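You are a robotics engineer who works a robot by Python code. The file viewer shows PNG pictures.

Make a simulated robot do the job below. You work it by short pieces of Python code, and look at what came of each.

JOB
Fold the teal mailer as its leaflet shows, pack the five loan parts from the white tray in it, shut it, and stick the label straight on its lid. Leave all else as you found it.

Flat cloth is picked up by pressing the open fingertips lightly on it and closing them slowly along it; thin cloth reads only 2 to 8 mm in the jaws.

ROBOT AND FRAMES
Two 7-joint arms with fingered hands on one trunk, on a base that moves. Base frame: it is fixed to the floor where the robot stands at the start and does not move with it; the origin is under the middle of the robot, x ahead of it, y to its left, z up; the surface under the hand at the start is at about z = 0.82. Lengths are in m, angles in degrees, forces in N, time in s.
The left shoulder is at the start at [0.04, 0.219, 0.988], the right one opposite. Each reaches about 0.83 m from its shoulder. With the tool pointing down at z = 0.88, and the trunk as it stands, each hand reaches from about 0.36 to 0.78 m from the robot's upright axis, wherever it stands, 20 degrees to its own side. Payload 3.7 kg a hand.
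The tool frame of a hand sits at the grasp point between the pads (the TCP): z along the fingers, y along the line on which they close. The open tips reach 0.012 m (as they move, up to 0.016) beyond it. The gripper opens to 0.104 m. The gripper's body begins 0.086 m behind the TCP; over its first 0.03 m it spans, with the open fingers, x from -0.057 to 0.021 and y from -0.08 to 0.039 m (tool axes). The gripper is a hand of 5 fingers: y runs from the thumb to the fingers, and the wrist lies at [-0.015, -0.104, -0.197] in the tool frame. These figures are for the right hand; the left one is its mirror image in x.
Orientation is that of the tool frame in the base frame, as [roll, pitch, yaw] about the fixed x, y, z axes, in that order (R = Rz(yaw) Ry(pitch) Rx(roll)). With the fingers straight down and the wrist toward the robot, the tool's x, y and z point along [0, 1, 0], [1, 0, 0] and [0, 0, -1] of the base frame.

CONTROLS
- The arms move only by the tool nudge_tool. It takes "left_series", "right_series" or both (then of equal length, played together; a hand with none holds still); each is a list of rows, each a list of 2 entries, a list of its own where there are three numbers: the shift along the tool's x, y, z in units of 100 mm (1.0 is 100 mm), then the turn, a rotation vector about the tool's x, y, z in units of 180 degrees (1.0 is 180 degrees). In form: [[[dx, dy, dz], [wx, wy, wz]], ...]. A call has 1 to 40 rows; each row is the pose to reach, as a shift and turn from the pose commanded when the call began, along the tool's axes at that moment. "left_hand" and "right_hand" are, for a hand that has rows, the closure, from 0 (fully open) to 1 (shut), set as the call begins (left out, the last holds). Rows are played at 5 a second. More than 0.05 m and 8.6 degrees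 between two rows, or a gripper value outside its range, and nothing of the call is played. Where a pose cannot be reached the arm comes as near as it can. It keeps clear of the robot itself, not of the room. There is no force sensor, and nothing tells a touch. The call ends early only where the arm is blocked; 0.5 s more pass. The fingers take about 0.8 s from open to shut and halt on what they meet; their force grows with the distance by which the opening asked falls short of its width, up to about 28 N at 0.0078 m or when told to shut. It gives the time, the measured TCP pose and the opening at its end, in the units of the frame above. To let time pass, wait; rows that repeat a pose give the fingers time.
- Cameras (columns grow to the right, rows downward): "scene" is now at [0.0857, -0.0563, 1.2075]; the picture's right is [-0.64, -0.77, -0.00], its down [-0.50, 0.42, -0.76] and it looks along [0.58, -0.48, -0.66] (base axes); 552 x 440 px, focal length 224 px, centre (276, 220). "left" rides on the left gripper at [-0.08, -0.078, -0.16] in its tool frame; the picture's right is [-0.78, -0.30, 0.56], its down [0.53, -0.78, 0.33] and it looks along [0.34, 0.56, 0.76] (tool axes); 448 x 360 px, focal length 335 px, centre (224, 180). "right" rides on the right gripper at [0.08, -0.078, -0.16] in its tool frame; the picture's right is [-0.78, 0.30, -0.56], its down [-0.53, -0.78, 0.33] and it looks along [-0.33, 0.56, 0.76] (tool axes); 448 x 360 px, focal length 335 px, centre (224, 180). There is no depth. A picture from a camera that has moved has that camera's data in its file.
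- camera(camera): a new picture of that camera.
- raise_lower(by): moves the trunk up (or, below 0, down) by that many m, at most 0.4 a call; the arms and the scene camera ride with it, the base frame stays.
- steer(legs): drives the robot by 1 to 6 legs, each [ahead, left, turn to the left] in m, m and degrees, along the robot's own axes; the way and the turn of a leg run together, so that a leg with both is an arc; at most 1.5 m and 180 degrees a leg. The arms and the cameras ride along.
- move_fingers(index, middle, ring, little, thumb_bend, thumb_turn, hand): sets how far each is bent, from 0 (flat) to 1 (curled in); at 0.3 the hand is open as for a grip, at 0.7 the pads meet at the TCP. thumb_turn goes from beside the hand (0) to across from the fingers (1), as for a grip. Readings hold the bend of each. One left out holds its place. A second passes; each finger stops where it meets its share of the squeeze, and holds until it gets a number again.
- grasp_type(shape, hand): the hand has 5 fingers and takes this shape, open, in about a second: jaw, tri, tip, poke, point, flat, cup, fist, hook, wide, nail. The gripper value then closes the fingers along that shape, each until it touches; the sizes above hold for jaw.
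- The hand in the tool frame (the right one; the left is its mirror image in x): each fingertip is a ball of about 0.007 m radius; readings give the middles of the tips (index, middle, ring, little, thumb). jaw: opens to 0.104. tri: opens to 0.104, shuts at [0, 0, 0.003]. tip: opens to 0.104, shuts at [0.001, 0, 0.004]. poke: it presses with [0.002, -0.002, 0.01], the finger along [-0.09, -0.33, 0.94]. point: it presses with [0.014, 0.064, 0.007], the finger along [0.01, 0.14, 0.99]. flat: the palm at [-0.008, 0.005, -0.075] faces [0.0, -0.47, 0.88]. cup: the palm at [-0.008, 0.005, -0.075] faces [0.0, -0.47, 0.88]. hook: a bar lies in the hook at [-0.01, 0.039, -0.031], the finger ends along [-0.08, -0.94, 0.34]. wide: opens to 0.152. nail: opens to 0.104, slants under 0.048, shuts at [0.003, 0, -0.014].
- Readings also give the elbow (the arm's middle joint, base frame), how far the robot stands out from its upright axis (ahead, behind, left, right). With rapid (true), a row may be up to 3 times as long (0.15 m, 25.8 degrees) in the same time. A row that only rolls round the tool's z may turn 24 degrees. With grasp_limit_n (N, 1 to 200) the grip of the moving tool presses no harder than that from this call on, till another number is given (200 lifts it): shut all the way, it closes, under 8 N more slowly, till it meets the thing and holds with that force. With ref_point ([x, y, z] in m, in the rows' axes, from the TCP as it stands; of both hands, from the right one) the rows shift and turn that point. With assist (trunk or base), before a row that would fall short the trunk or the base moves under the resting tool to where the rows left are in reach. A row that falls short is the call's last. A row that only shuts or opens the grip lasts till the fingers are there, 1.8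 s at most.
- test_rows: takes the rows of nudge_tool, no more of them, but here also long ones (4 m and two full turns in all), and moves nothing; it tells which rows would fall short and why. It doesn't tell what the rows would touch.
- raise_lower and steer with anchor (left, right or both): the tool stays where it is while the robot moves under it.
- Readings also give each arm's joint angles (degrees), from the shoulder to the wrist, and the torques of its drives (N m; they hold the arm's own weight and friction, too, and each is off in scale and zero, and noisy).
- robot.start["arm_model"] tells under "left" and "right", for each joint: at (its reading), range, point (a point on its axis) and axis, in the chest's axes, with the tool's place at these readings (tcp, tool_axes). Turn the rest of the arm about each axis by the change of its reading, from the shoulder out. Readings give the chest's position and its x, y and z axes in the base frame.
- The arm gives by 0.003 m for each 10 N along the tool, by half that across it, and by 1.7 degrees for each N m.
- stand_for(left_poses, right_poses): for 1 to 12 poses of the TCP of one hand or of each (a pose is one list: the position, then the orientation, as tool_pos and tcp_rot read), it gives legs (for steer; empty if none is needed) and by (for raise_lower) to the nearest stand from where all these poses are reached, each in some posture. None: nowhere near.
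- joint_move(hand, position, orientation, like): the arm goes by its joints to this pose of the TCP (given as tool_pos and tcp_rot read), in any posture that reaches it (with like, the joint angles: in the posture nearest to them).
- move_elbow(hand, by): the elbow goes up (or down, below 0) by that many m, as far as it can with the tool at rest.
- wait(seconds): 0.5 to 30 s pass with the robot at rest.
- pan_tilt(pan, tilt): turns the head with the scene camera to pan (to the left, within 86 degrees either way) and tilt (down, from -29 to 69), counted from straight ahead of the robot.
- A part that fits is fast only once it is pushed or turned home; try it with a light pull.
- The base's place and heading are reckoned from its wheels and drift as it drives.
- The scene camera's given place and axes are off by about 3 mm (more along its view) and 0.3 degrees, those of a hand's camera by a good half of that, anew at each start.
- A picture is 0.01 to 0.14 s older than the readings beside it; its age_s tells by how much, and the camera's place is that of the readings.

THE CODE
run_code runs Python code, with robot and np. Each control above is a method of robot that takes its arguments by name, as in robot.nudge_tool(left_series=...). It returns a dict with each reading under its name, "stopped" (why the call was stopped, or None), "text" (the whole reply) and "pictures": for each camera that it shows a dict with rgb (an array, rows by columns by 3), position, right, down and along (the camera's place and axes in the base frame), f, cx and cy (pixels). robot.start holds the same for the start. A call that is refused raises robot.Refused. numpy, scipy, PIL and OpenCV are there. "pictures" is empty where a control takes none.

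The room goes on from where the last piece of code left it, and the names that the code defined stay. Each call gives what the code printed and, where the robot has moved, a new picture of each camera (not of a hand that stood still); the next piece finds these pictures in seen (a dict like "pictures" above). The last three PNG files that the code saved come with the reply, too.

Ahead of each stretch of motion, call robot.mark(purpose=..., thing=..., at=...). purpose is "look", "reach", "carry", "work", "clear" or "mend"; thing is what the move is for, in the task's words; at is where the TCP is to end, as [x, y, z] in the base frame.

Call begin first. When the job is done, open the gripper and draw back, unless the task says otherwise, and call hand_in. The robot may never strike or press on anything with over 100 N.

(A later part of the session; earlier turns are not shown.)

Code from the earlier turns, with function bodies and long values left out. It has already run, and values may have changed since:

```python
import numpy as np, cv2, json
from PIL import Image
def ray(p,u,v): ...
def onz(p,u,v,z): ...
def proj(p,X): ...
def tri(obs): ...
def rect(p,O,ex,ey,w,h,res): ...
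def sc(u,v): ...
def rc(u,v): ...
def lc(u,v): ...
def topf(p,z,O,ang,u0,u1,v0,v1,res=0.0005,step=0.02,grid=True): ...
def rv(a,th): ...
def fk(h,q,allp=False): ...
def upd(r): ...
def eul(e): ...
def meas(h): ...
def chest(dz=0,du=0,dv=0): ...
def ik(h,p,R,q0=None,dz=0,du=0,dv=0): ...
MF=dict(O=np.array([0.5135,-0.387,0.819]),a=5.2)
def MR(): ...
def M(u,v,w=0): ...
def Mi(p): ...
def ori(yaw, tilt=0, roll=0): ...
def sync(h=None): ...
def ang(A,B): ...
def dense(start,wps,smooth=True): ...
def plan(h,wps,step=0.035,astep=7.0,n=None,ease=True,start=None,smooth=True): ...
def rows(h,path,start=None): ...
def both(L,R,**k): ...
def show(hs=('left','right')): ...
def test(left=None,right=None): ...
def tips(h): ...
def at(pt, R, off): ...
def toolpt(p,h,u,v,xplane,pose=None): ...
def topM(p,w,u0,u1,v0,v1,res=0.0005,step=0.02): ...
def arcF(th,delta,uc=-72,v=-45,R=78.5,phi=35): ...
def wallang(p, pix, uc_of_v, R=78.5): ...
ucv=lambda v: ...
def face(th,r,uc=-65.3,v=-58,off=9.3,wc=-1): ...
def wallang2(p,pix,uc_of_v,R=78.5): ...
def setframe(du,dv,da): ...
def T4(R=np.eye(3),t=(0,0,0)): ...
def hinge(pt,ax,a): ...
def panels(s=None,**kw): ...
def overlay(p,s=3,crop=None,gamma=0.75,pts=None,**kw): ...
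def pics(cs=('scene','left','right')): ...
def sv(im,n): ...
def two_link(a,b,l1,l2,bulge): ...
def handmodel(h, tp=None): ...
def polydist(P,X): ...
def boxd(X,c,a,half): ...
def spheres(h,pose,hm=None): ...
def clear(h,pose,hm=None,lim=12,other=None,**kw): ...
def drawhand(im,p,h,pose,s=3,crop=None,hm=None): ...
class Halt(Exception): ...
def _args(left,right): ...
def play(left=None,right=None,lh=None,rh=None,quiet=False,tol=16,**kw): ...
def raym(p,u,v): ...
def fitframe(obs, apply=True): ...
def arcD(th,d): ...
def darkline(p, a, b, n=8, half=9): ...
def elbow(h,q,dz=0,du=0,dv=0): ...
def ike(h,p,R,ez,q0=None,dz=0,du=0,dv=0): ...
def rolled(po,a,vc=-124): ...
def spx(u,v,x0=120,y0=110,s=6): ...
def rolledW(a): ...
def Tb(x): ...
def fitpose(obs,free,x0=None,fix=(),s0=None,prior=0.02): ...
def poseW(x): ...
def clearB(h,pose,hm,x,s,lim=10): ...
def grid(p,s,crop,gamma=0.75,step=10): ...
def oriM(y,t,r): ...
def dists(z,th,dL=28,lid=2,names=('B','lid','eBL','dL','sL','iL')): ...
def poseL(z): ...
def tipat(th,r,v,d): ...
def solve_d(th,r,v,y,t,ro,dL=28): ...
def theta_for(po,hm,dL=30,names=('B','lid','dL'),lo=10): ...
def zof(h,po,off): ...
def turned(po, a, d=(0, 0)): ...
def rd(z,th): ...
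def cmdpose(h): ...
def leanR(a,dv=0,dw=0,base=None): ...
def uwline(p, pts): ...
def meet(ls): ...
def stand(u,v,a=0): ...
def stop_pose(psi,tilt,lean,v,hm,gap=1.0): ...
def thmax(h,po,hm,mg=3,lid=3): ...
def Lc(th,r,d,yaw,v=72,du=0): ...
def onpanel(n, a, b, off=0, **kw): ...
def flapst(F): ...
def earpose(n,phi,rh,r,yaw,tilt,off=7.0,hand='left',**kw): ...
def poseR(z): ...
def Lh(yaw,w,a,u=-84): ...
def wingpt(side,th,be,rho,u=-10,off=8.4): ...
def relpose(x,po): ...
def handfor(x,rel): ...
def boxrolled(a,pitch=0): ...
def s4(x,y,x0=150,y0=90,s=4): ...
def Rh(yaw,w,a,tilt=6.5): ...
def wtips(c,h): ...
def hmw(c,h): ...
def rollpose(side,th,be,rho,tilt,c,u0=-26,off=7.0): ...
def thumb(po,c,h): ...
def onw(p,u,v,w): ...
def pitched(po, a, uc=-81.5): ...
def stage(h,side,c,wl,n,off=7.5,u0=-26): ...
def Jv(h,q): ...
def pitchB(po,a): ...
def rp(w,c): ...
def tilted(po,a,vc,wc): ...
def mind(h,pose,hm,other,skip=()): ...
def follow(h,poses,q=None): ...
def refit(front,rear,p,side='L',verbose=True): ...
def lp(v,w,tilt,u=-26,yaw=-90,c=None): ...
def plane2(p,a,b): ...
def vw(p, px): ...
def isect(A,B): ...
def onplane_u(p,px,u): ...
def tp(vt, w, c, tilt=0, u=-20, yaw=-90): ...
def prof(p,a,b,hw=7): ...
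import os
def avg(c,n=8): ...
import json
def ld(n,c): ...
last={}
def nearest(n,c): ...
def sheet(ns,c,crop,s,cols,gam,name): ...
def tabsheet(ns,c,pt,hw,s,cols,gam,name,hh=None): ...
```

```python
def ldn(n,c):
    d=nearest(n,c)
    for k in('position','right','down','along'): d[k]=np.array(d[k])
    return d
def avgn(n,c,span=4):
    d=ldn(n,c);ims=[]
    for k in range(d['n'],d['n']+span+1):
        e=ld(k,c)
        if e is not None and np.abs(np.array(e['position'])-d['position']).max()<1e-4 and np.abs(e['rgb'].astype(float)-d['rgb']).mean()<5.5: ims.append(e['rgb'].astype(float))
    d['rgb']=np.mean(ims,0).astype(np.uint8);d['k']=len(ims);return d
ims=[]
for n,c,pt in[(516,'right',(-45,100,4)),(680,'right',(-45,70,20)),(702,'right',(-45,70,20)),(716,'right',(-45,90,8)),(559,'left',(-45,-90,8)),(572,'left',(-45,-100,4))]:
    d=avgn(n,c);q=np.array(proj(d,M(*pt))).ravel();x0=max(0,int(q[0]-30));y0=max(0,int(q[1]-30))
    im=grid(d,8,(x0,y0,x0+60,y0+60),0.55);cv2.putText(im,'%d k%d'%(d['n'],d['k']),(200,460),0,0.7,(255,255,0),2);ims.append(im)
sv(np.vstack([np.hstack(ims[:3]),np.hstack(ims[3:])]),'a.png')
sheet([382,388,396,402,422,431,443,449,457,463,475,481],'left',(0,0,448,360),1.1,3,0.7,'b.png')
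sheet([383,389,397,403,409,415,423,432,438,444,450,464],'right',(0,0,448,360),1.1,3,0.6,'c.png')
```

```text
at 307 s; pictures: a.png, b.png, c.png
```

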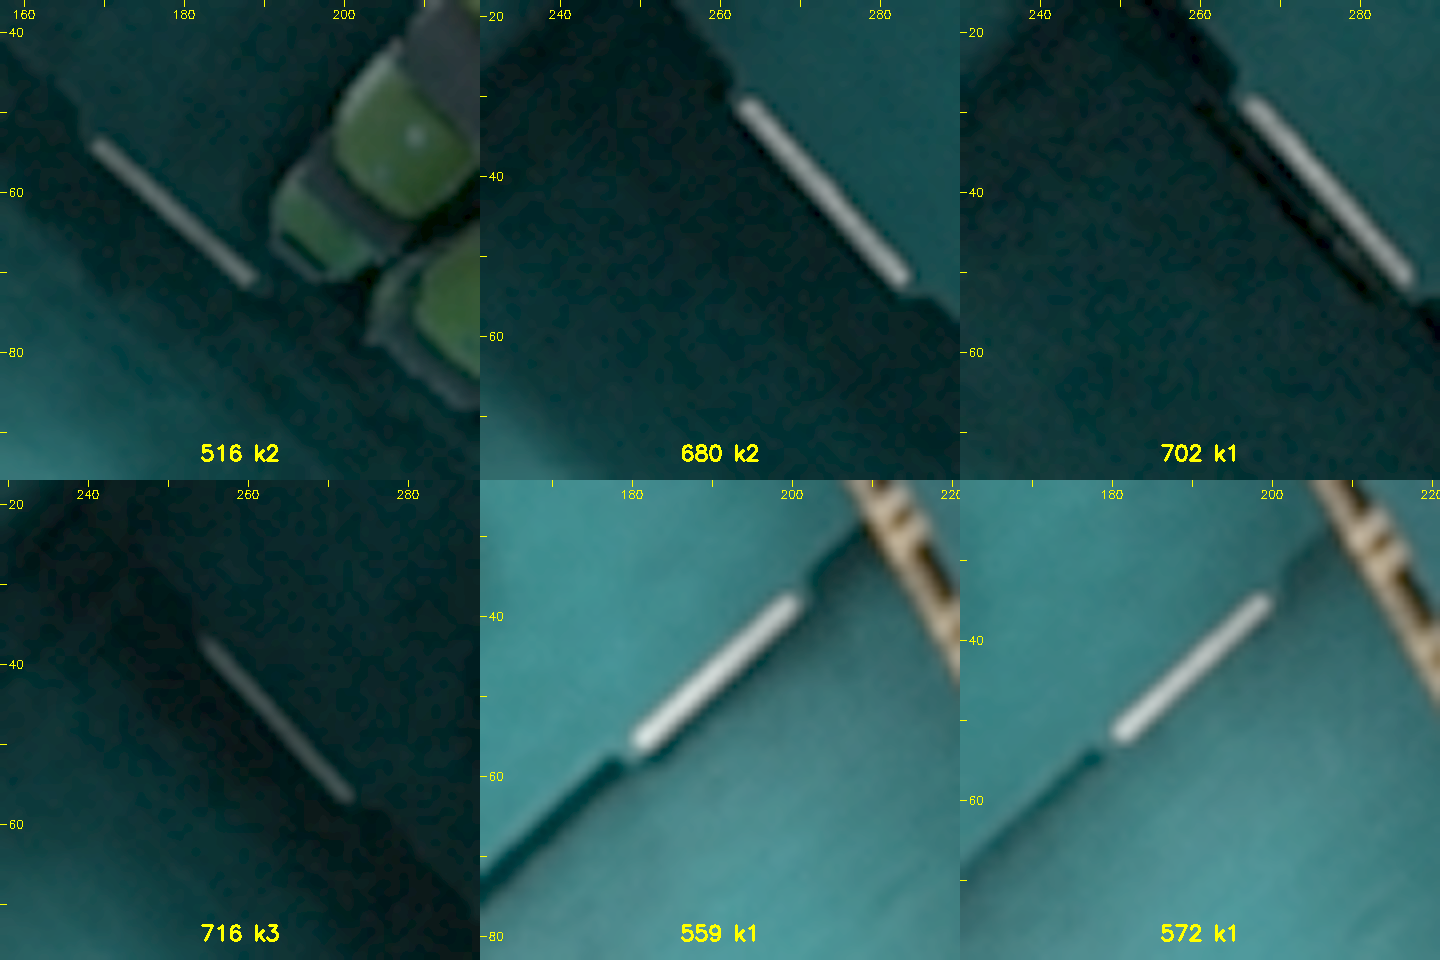

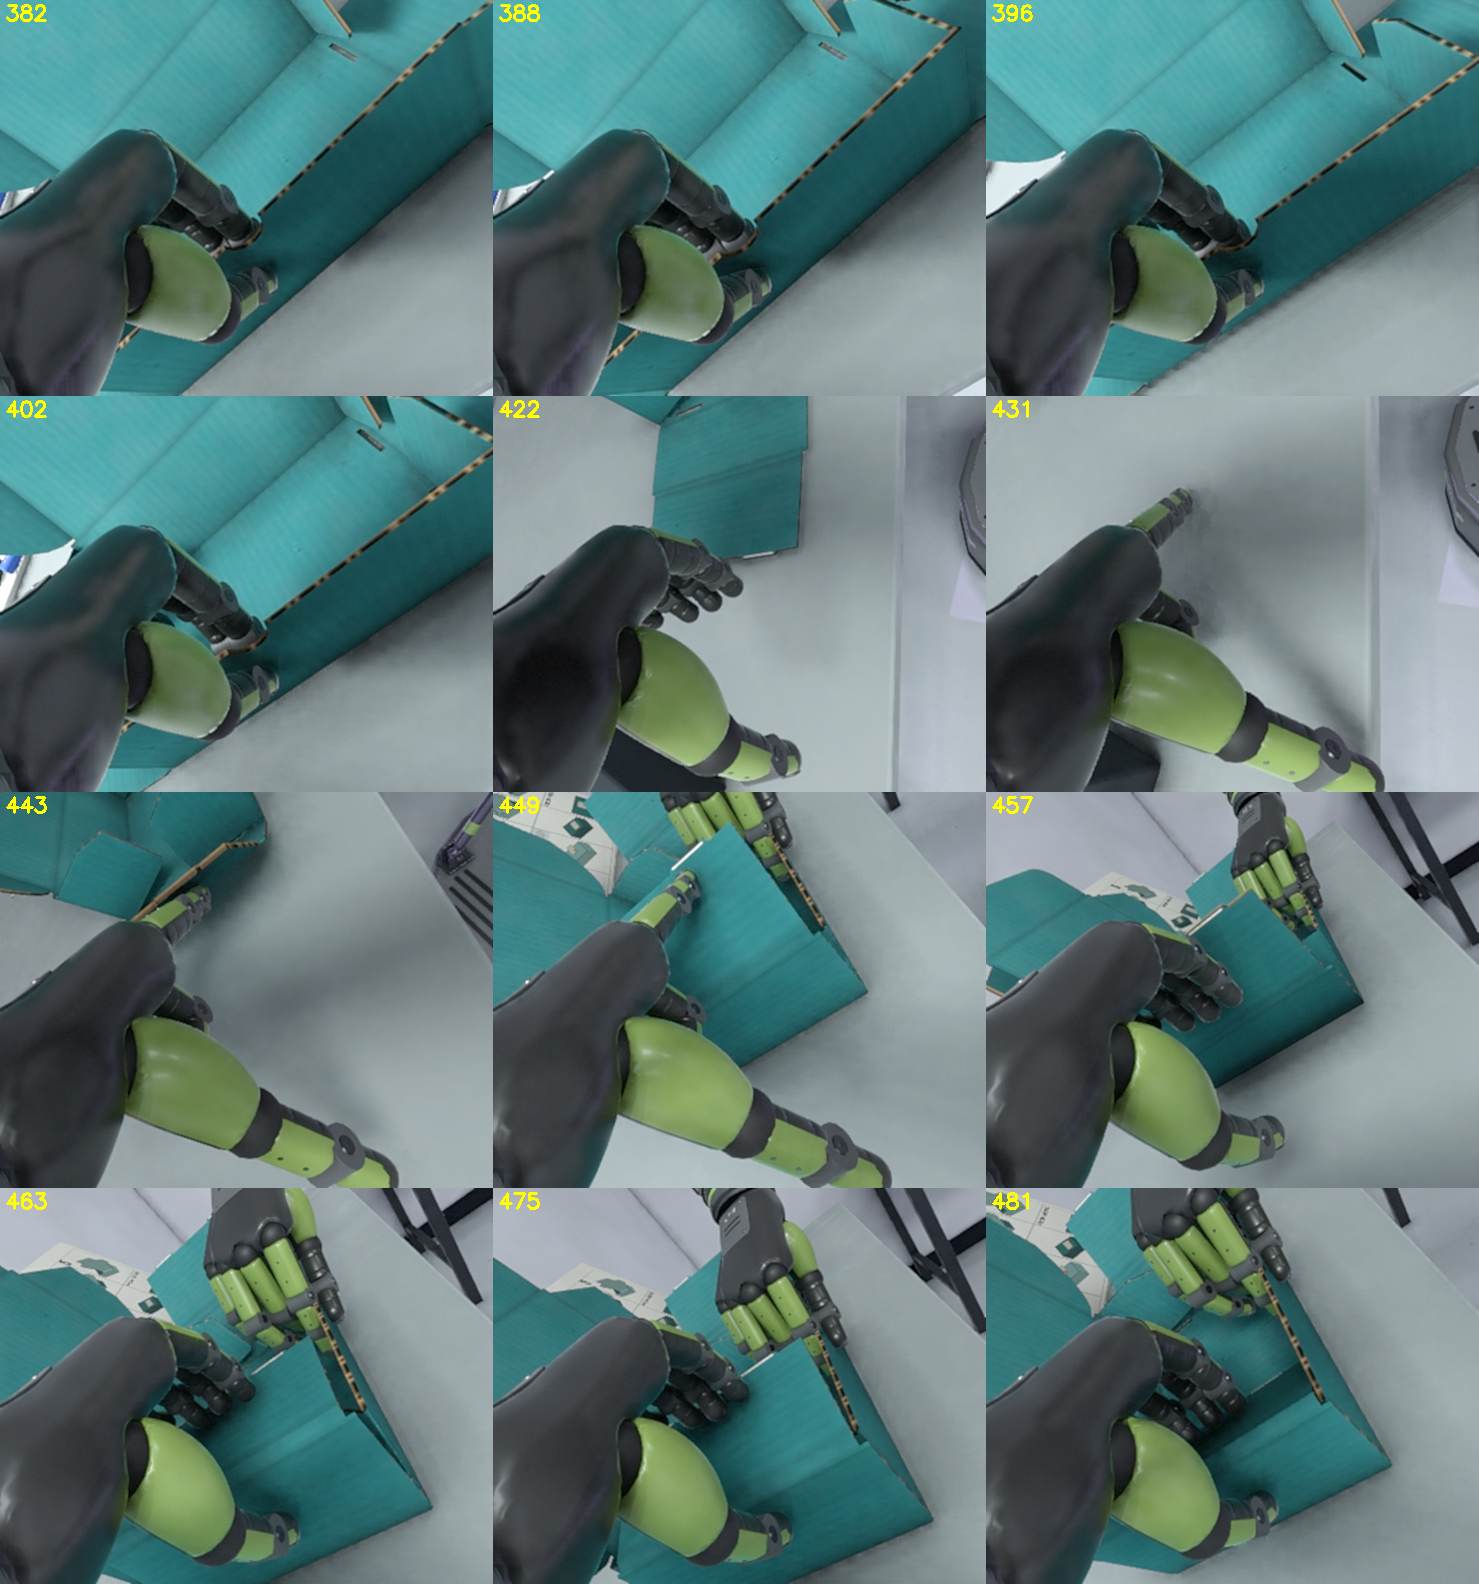

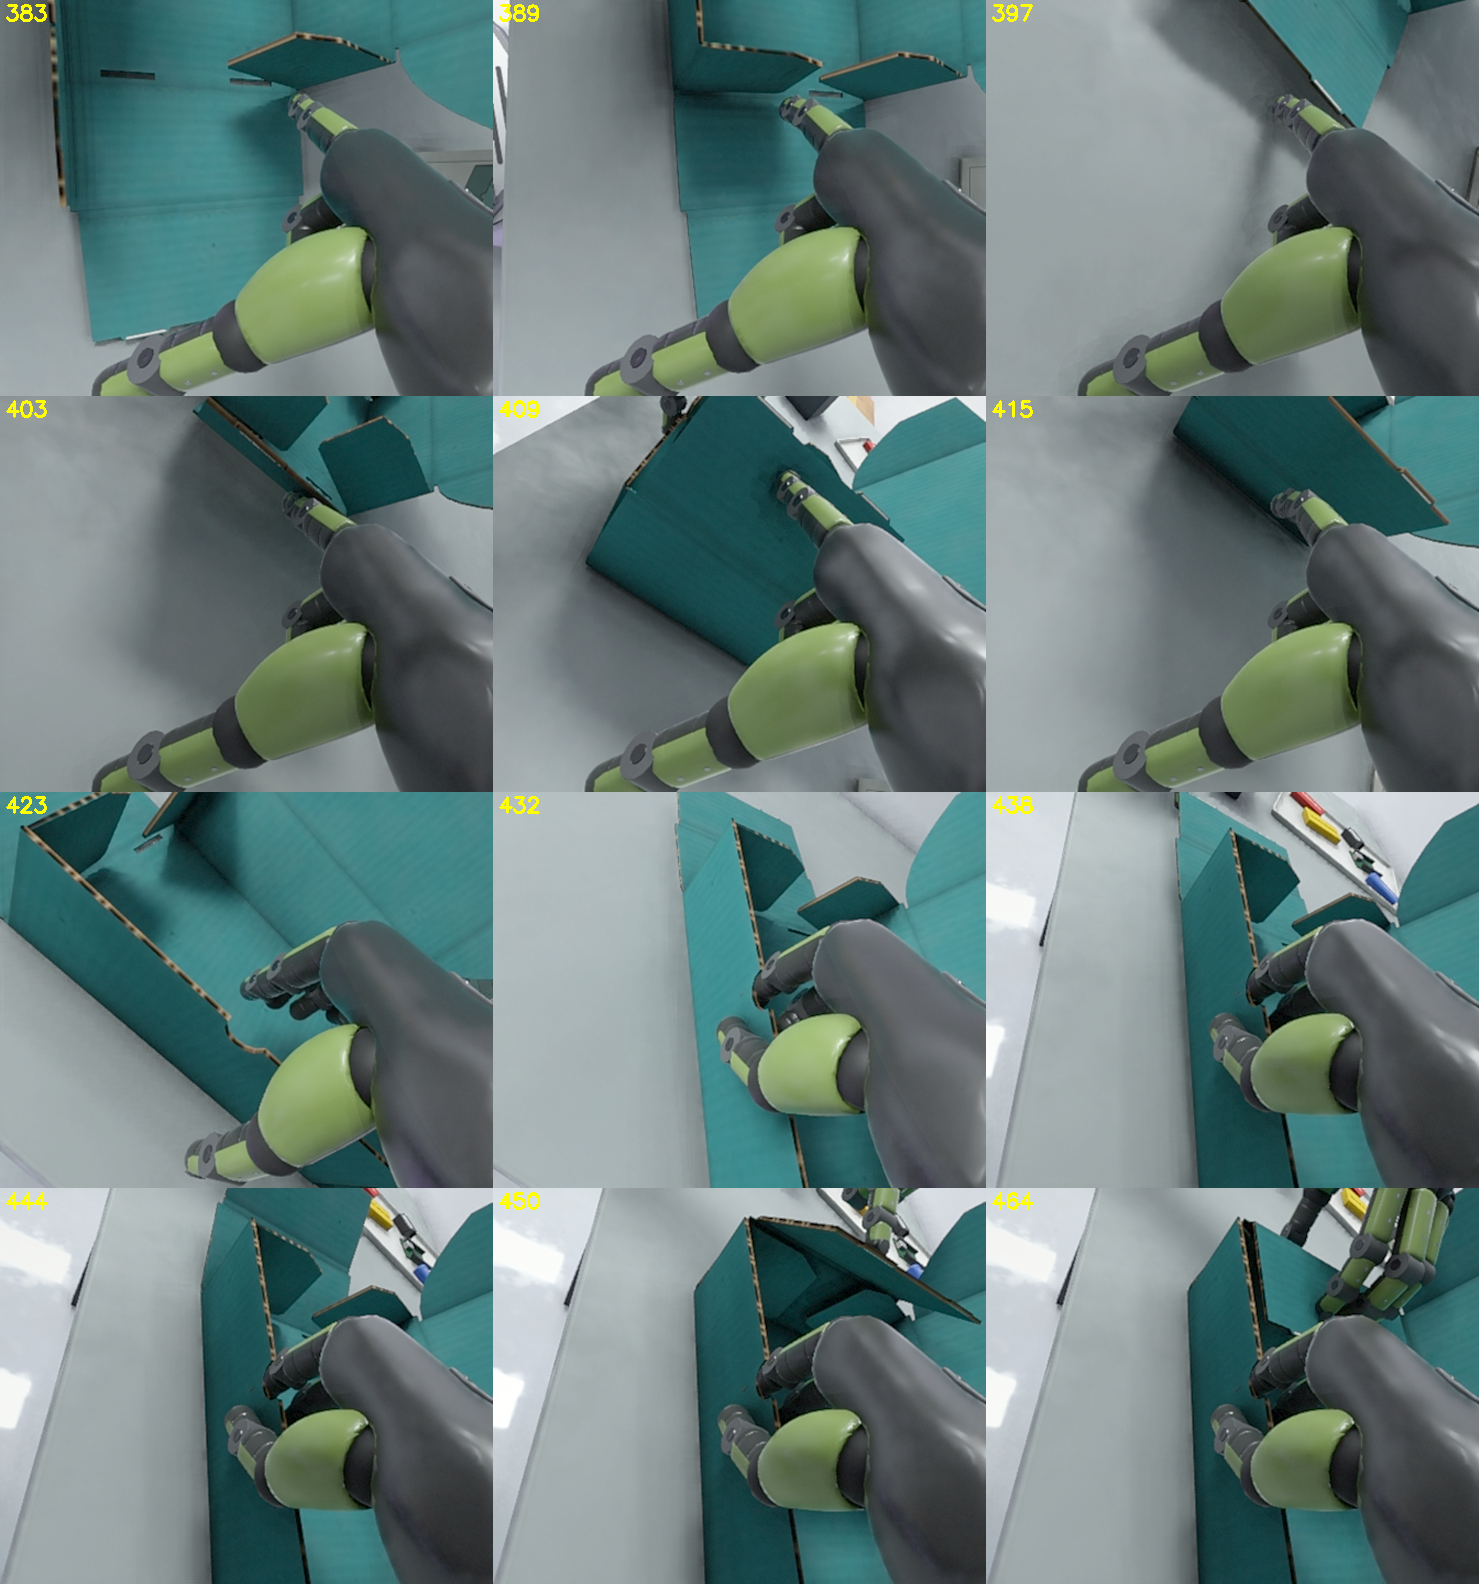

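```python
ims=[]
for n,c,q in[(457,'left',(203,115)),(449,'left',(177,58)),(397,'right',(308,86)),(383,'right',(135,303)),(422,'left',(243,143)),(403,'right',(287,92)),(409,'right',(265,25)),(415,'right',(390,80)),(475,'left',(242,158)),(463,'left',(246,160)),(476,'right',(292,85)),(476,'right',(385,122))]:
    d=avgn(n,c);x0=int(np.clip(q[0]-30,0,388));y0=int(np.clip(q[1]-30,0,300))
    im=grid(d,7,(x0,y0,x0+60,y0+60),0.7);cv2.putText(im,'%d k%d'%(d['n'],d['k']),(150,410),0,0.7,(255,255,0),2);ims.append(im)
sv(np.vstack([np.hstack(ims[i:i+4]) for i in(0,4,8)]),'a.png')
```

```text
at 307 s; pictures: a.png
```

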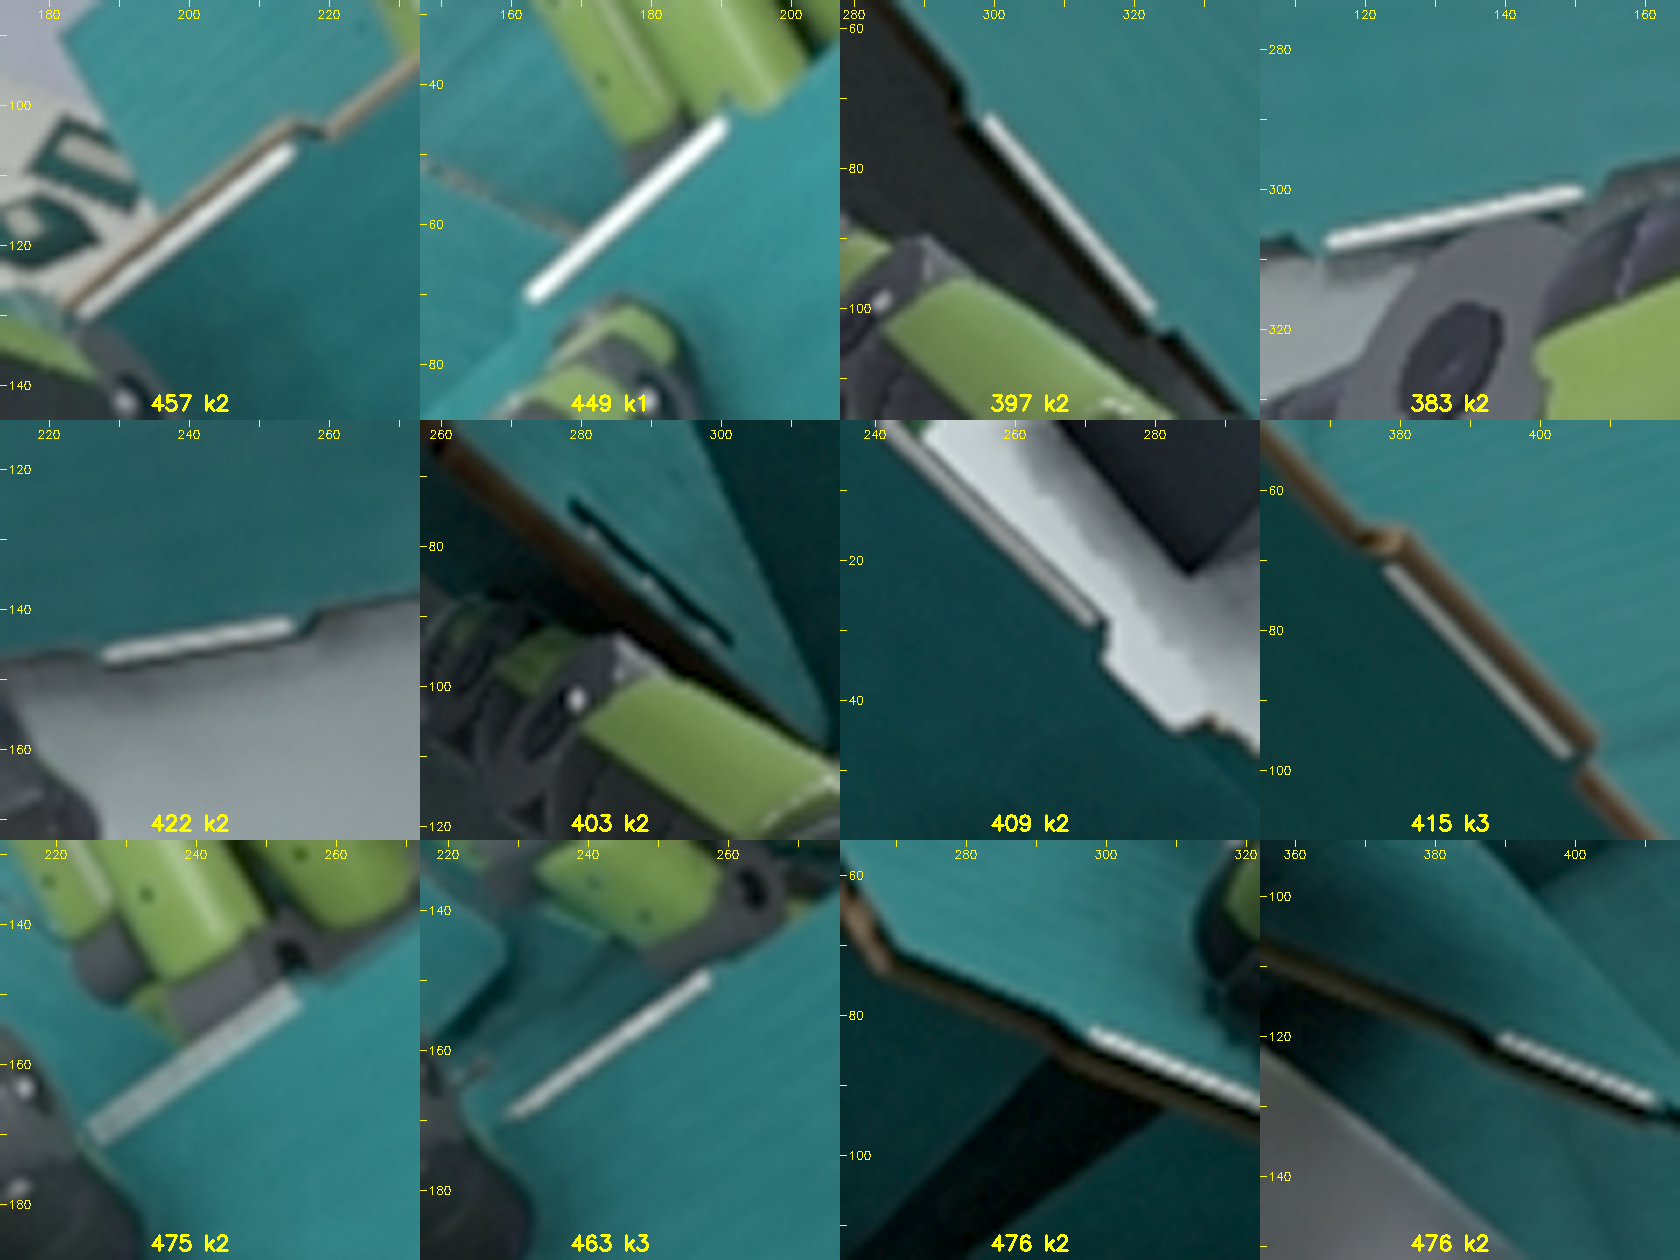

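```python
def rect(d,uc,vc,du=26,dv=14,res=0.2,w=2.5,sg=1):
    us=np.arange(-du,du+1e-6,res)+uc;vs=sg*np.arange(dv,-dv-1e-6,-res)+vc
    U,V=np.meshgrid(us,vs);P=MF['O']+(np.stack([U,V,U*0+w],-1)/1000.)@MR().T
    D=P-d['position'];z=D@d['along'];x=d['cx']+d['f']*(D@d['right'])/z;y=d['cy']+d['f']*(D@d['down'])/z
    return cv2.remap(d['rgb'].astype(np.float32),(x-.5).astype(np.float32),(y-.5).astype(np.float32),cv2.INTER_CUBIC,borderMode=cv2.BORDER_REPLICATE),us,vs
def allp(n0,n1,c):
    o=[]
    for n in range(n0,n1):
        d=ld(n,c)
        if d is None: continue
        for k in('position','right','down','along'): d[k]=np.array(d[k])
        d['n']=n;o.append(d)
    return o
def aligned(d,sg,uc=-45):
    im,us,vs=rect(d,uc,sg*117,du=40,dv=30,sg=sg)
    r=cv2.GaussianBlur(im[...,0],(0,0),2);r=r-cv2.GaussianBlur(r,(0,0),14)
    best=None
    for a in np.arange(-8,8.1,1):
        Mx=cv2.getRotationMatrix2D((200,150),a,1);rr=cv2.warpAffine(r,Mx,r.shape[::-1])
        k=cv2.blur(np.clip(rr,-8,40),(120,3));k[:75]=0;k[-75:]=0;k[:,:140]=0;k[:,-140:]=0
        j=np.unravel_index(k.argmax(),k.shape)
        if best is None or k.max()>best[0]: best=(k.max(),a,j)
    _,a,j=best;Mx=cv2.getRotationMatrix2D((200,150),a,1);i2=cv2.warpAffine(im,Mx,r.shape[::-1])
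    return i2[j[0]-60:j[0]+61,j[1]-125:j[1]+126],best
groups=[('L 557-620','right',1,557,620),('L 627-636','right',1,627,636),('L 662-672','right',1,662,672),('L 706-714','right',1,706,715),('R 621-630','left',-1,621,630),('R 637-648','left',-1,637,648),('R 679-702','left',-1,679,702),('R 703-737','left',-1,703,737)]
ims=[];AV={}
for nm,c,sg,a,b in groups:
    A=[aligned(d,sg)[0] for d in allp(a,b,c)];m=np.median(A,0) if len(A)>4 else np.mean(A,0);AV[nm]=m
    g=m/np.percentile(m[...,1],99.5);im=(255*np.clip(g,0,1)**0.8).astype(np.uint8);im=cv2.resize(im,None,fx=3,fy=3)
    cv2.line(im,(0,181),(20,181),(255,255,0));cv2.line(im,(733,181),(753,181),(255,255,0))
    cv2.putText(im,nm+' n%d'%len(A),(5,25),0,0.7,(255,255,0),2);ims.append(im)
sv(np.hstack([np.vstack(ims[:4]),np.vstack(ims[4:])]),'a.png')
```

```text
at 307 s; pictures: a.png
```

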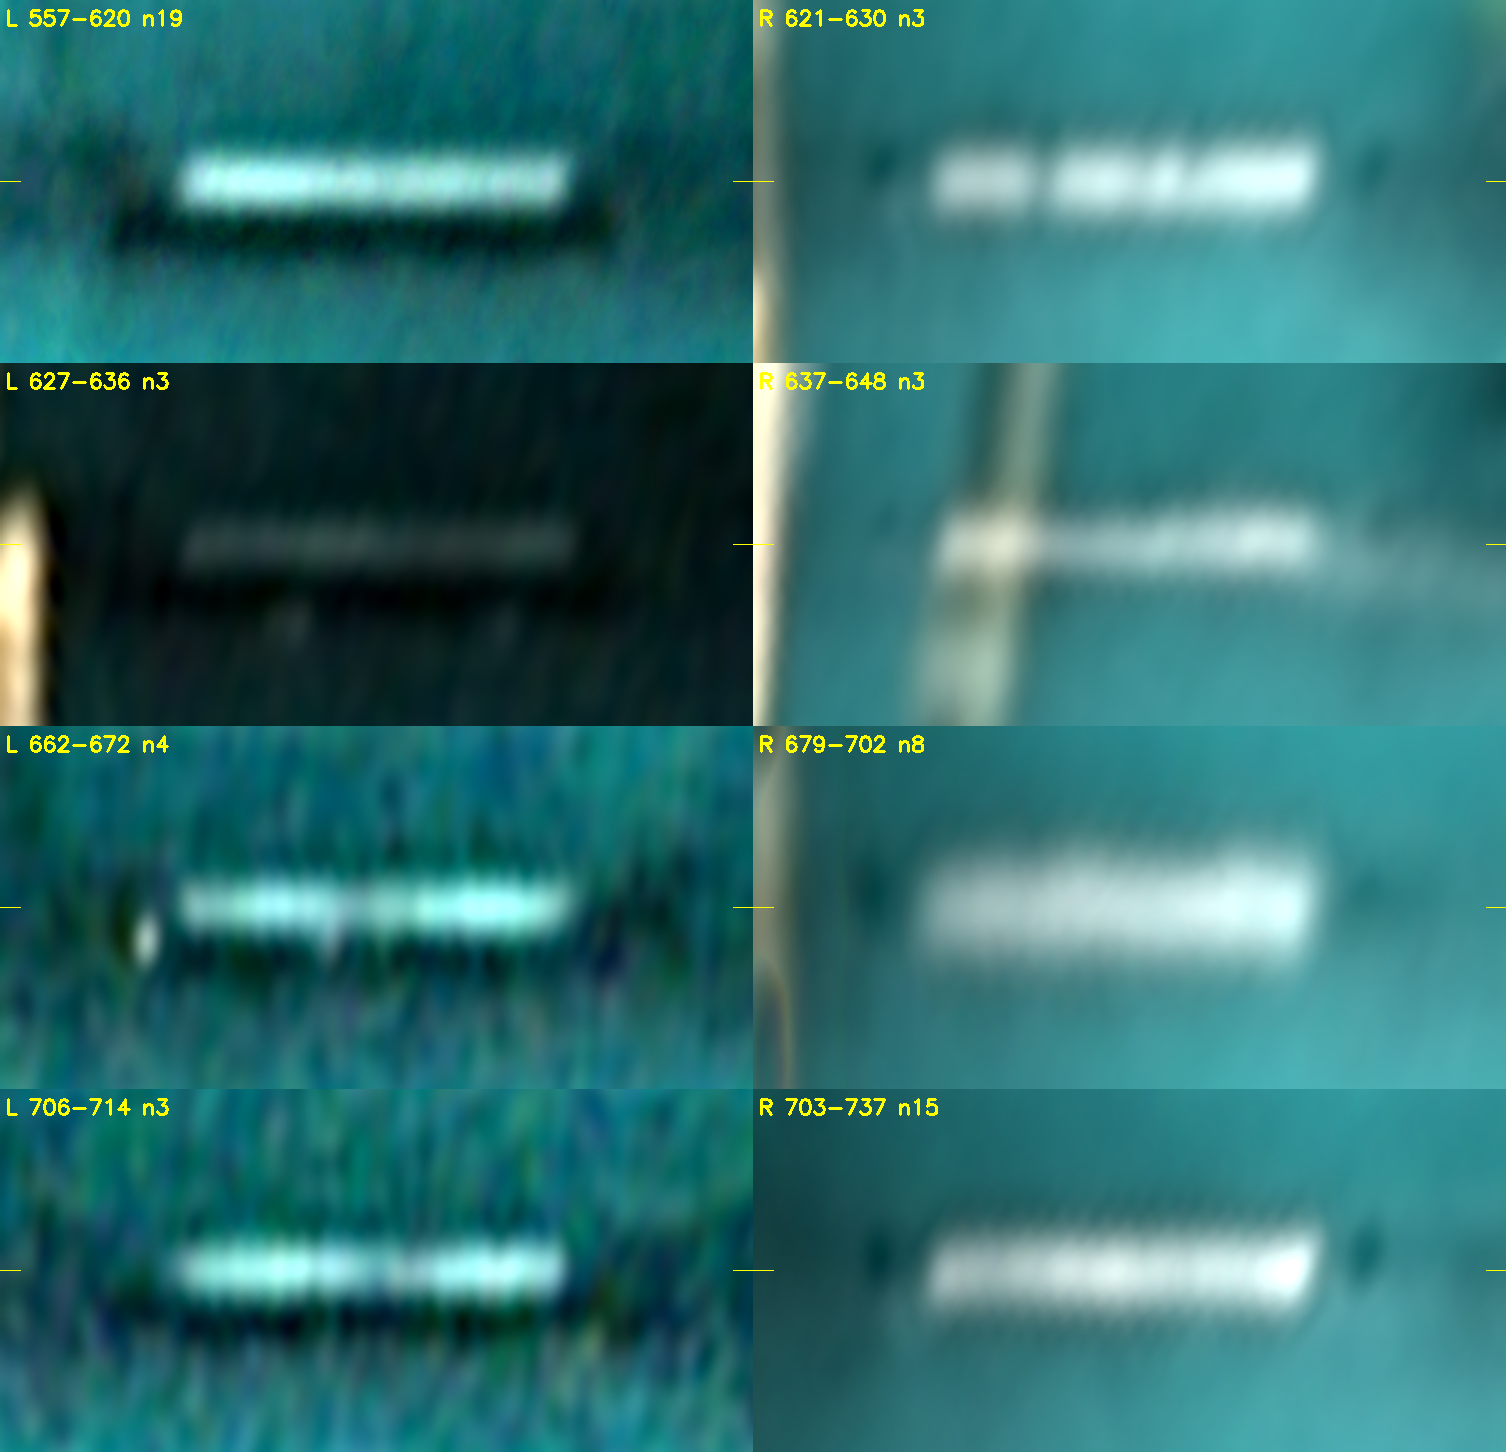

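```python
ims=[]
for n,c,pt in[(559,'left',(-72,120,78)),(611,'left',(-72,120,78)),(626,'left',(-72,120,78)),(707,'left',(-72,120,78)),(711,'left',(-72,120,78)),(717,'left',(-72,120,78)),(622,'right',(-72,-120,78)),(662,'right',(-72,-120,78)),(716,'right',(-72,-120,78))]:
    d=avgn(n,c);q=np.array(proj(d,M(*pt))).ravel();x0=max(0,int(q[0]-35));y0=max(0,int(q[1]-35))
    im=grid(d,7,(x0,y0,x0+70,y0+70),0.6 if c=='left' else 0.5);cv2.putText(im,'%d k%d'%(d['n'],d['k']),(200,480),0,0.7,(255,255,0),2);ims.append(im)
sv(np.vstack([np.hstack(ims[i:i+3]) for i in(0,3,6)]),'a.png')
sheet([637,644,649,661,667,673,679,685,691,697,703,707],'left',(0,0,448,360),1.1,3,0.7,'b.png')
sheet([638,645,650,662,668,674,680,686,692,698,702,706],'right',(0,0,448,360),1.1,3,0.5,'c.png')
```

```text
at 307 s; pictures: a.png, b.png, c.png
```

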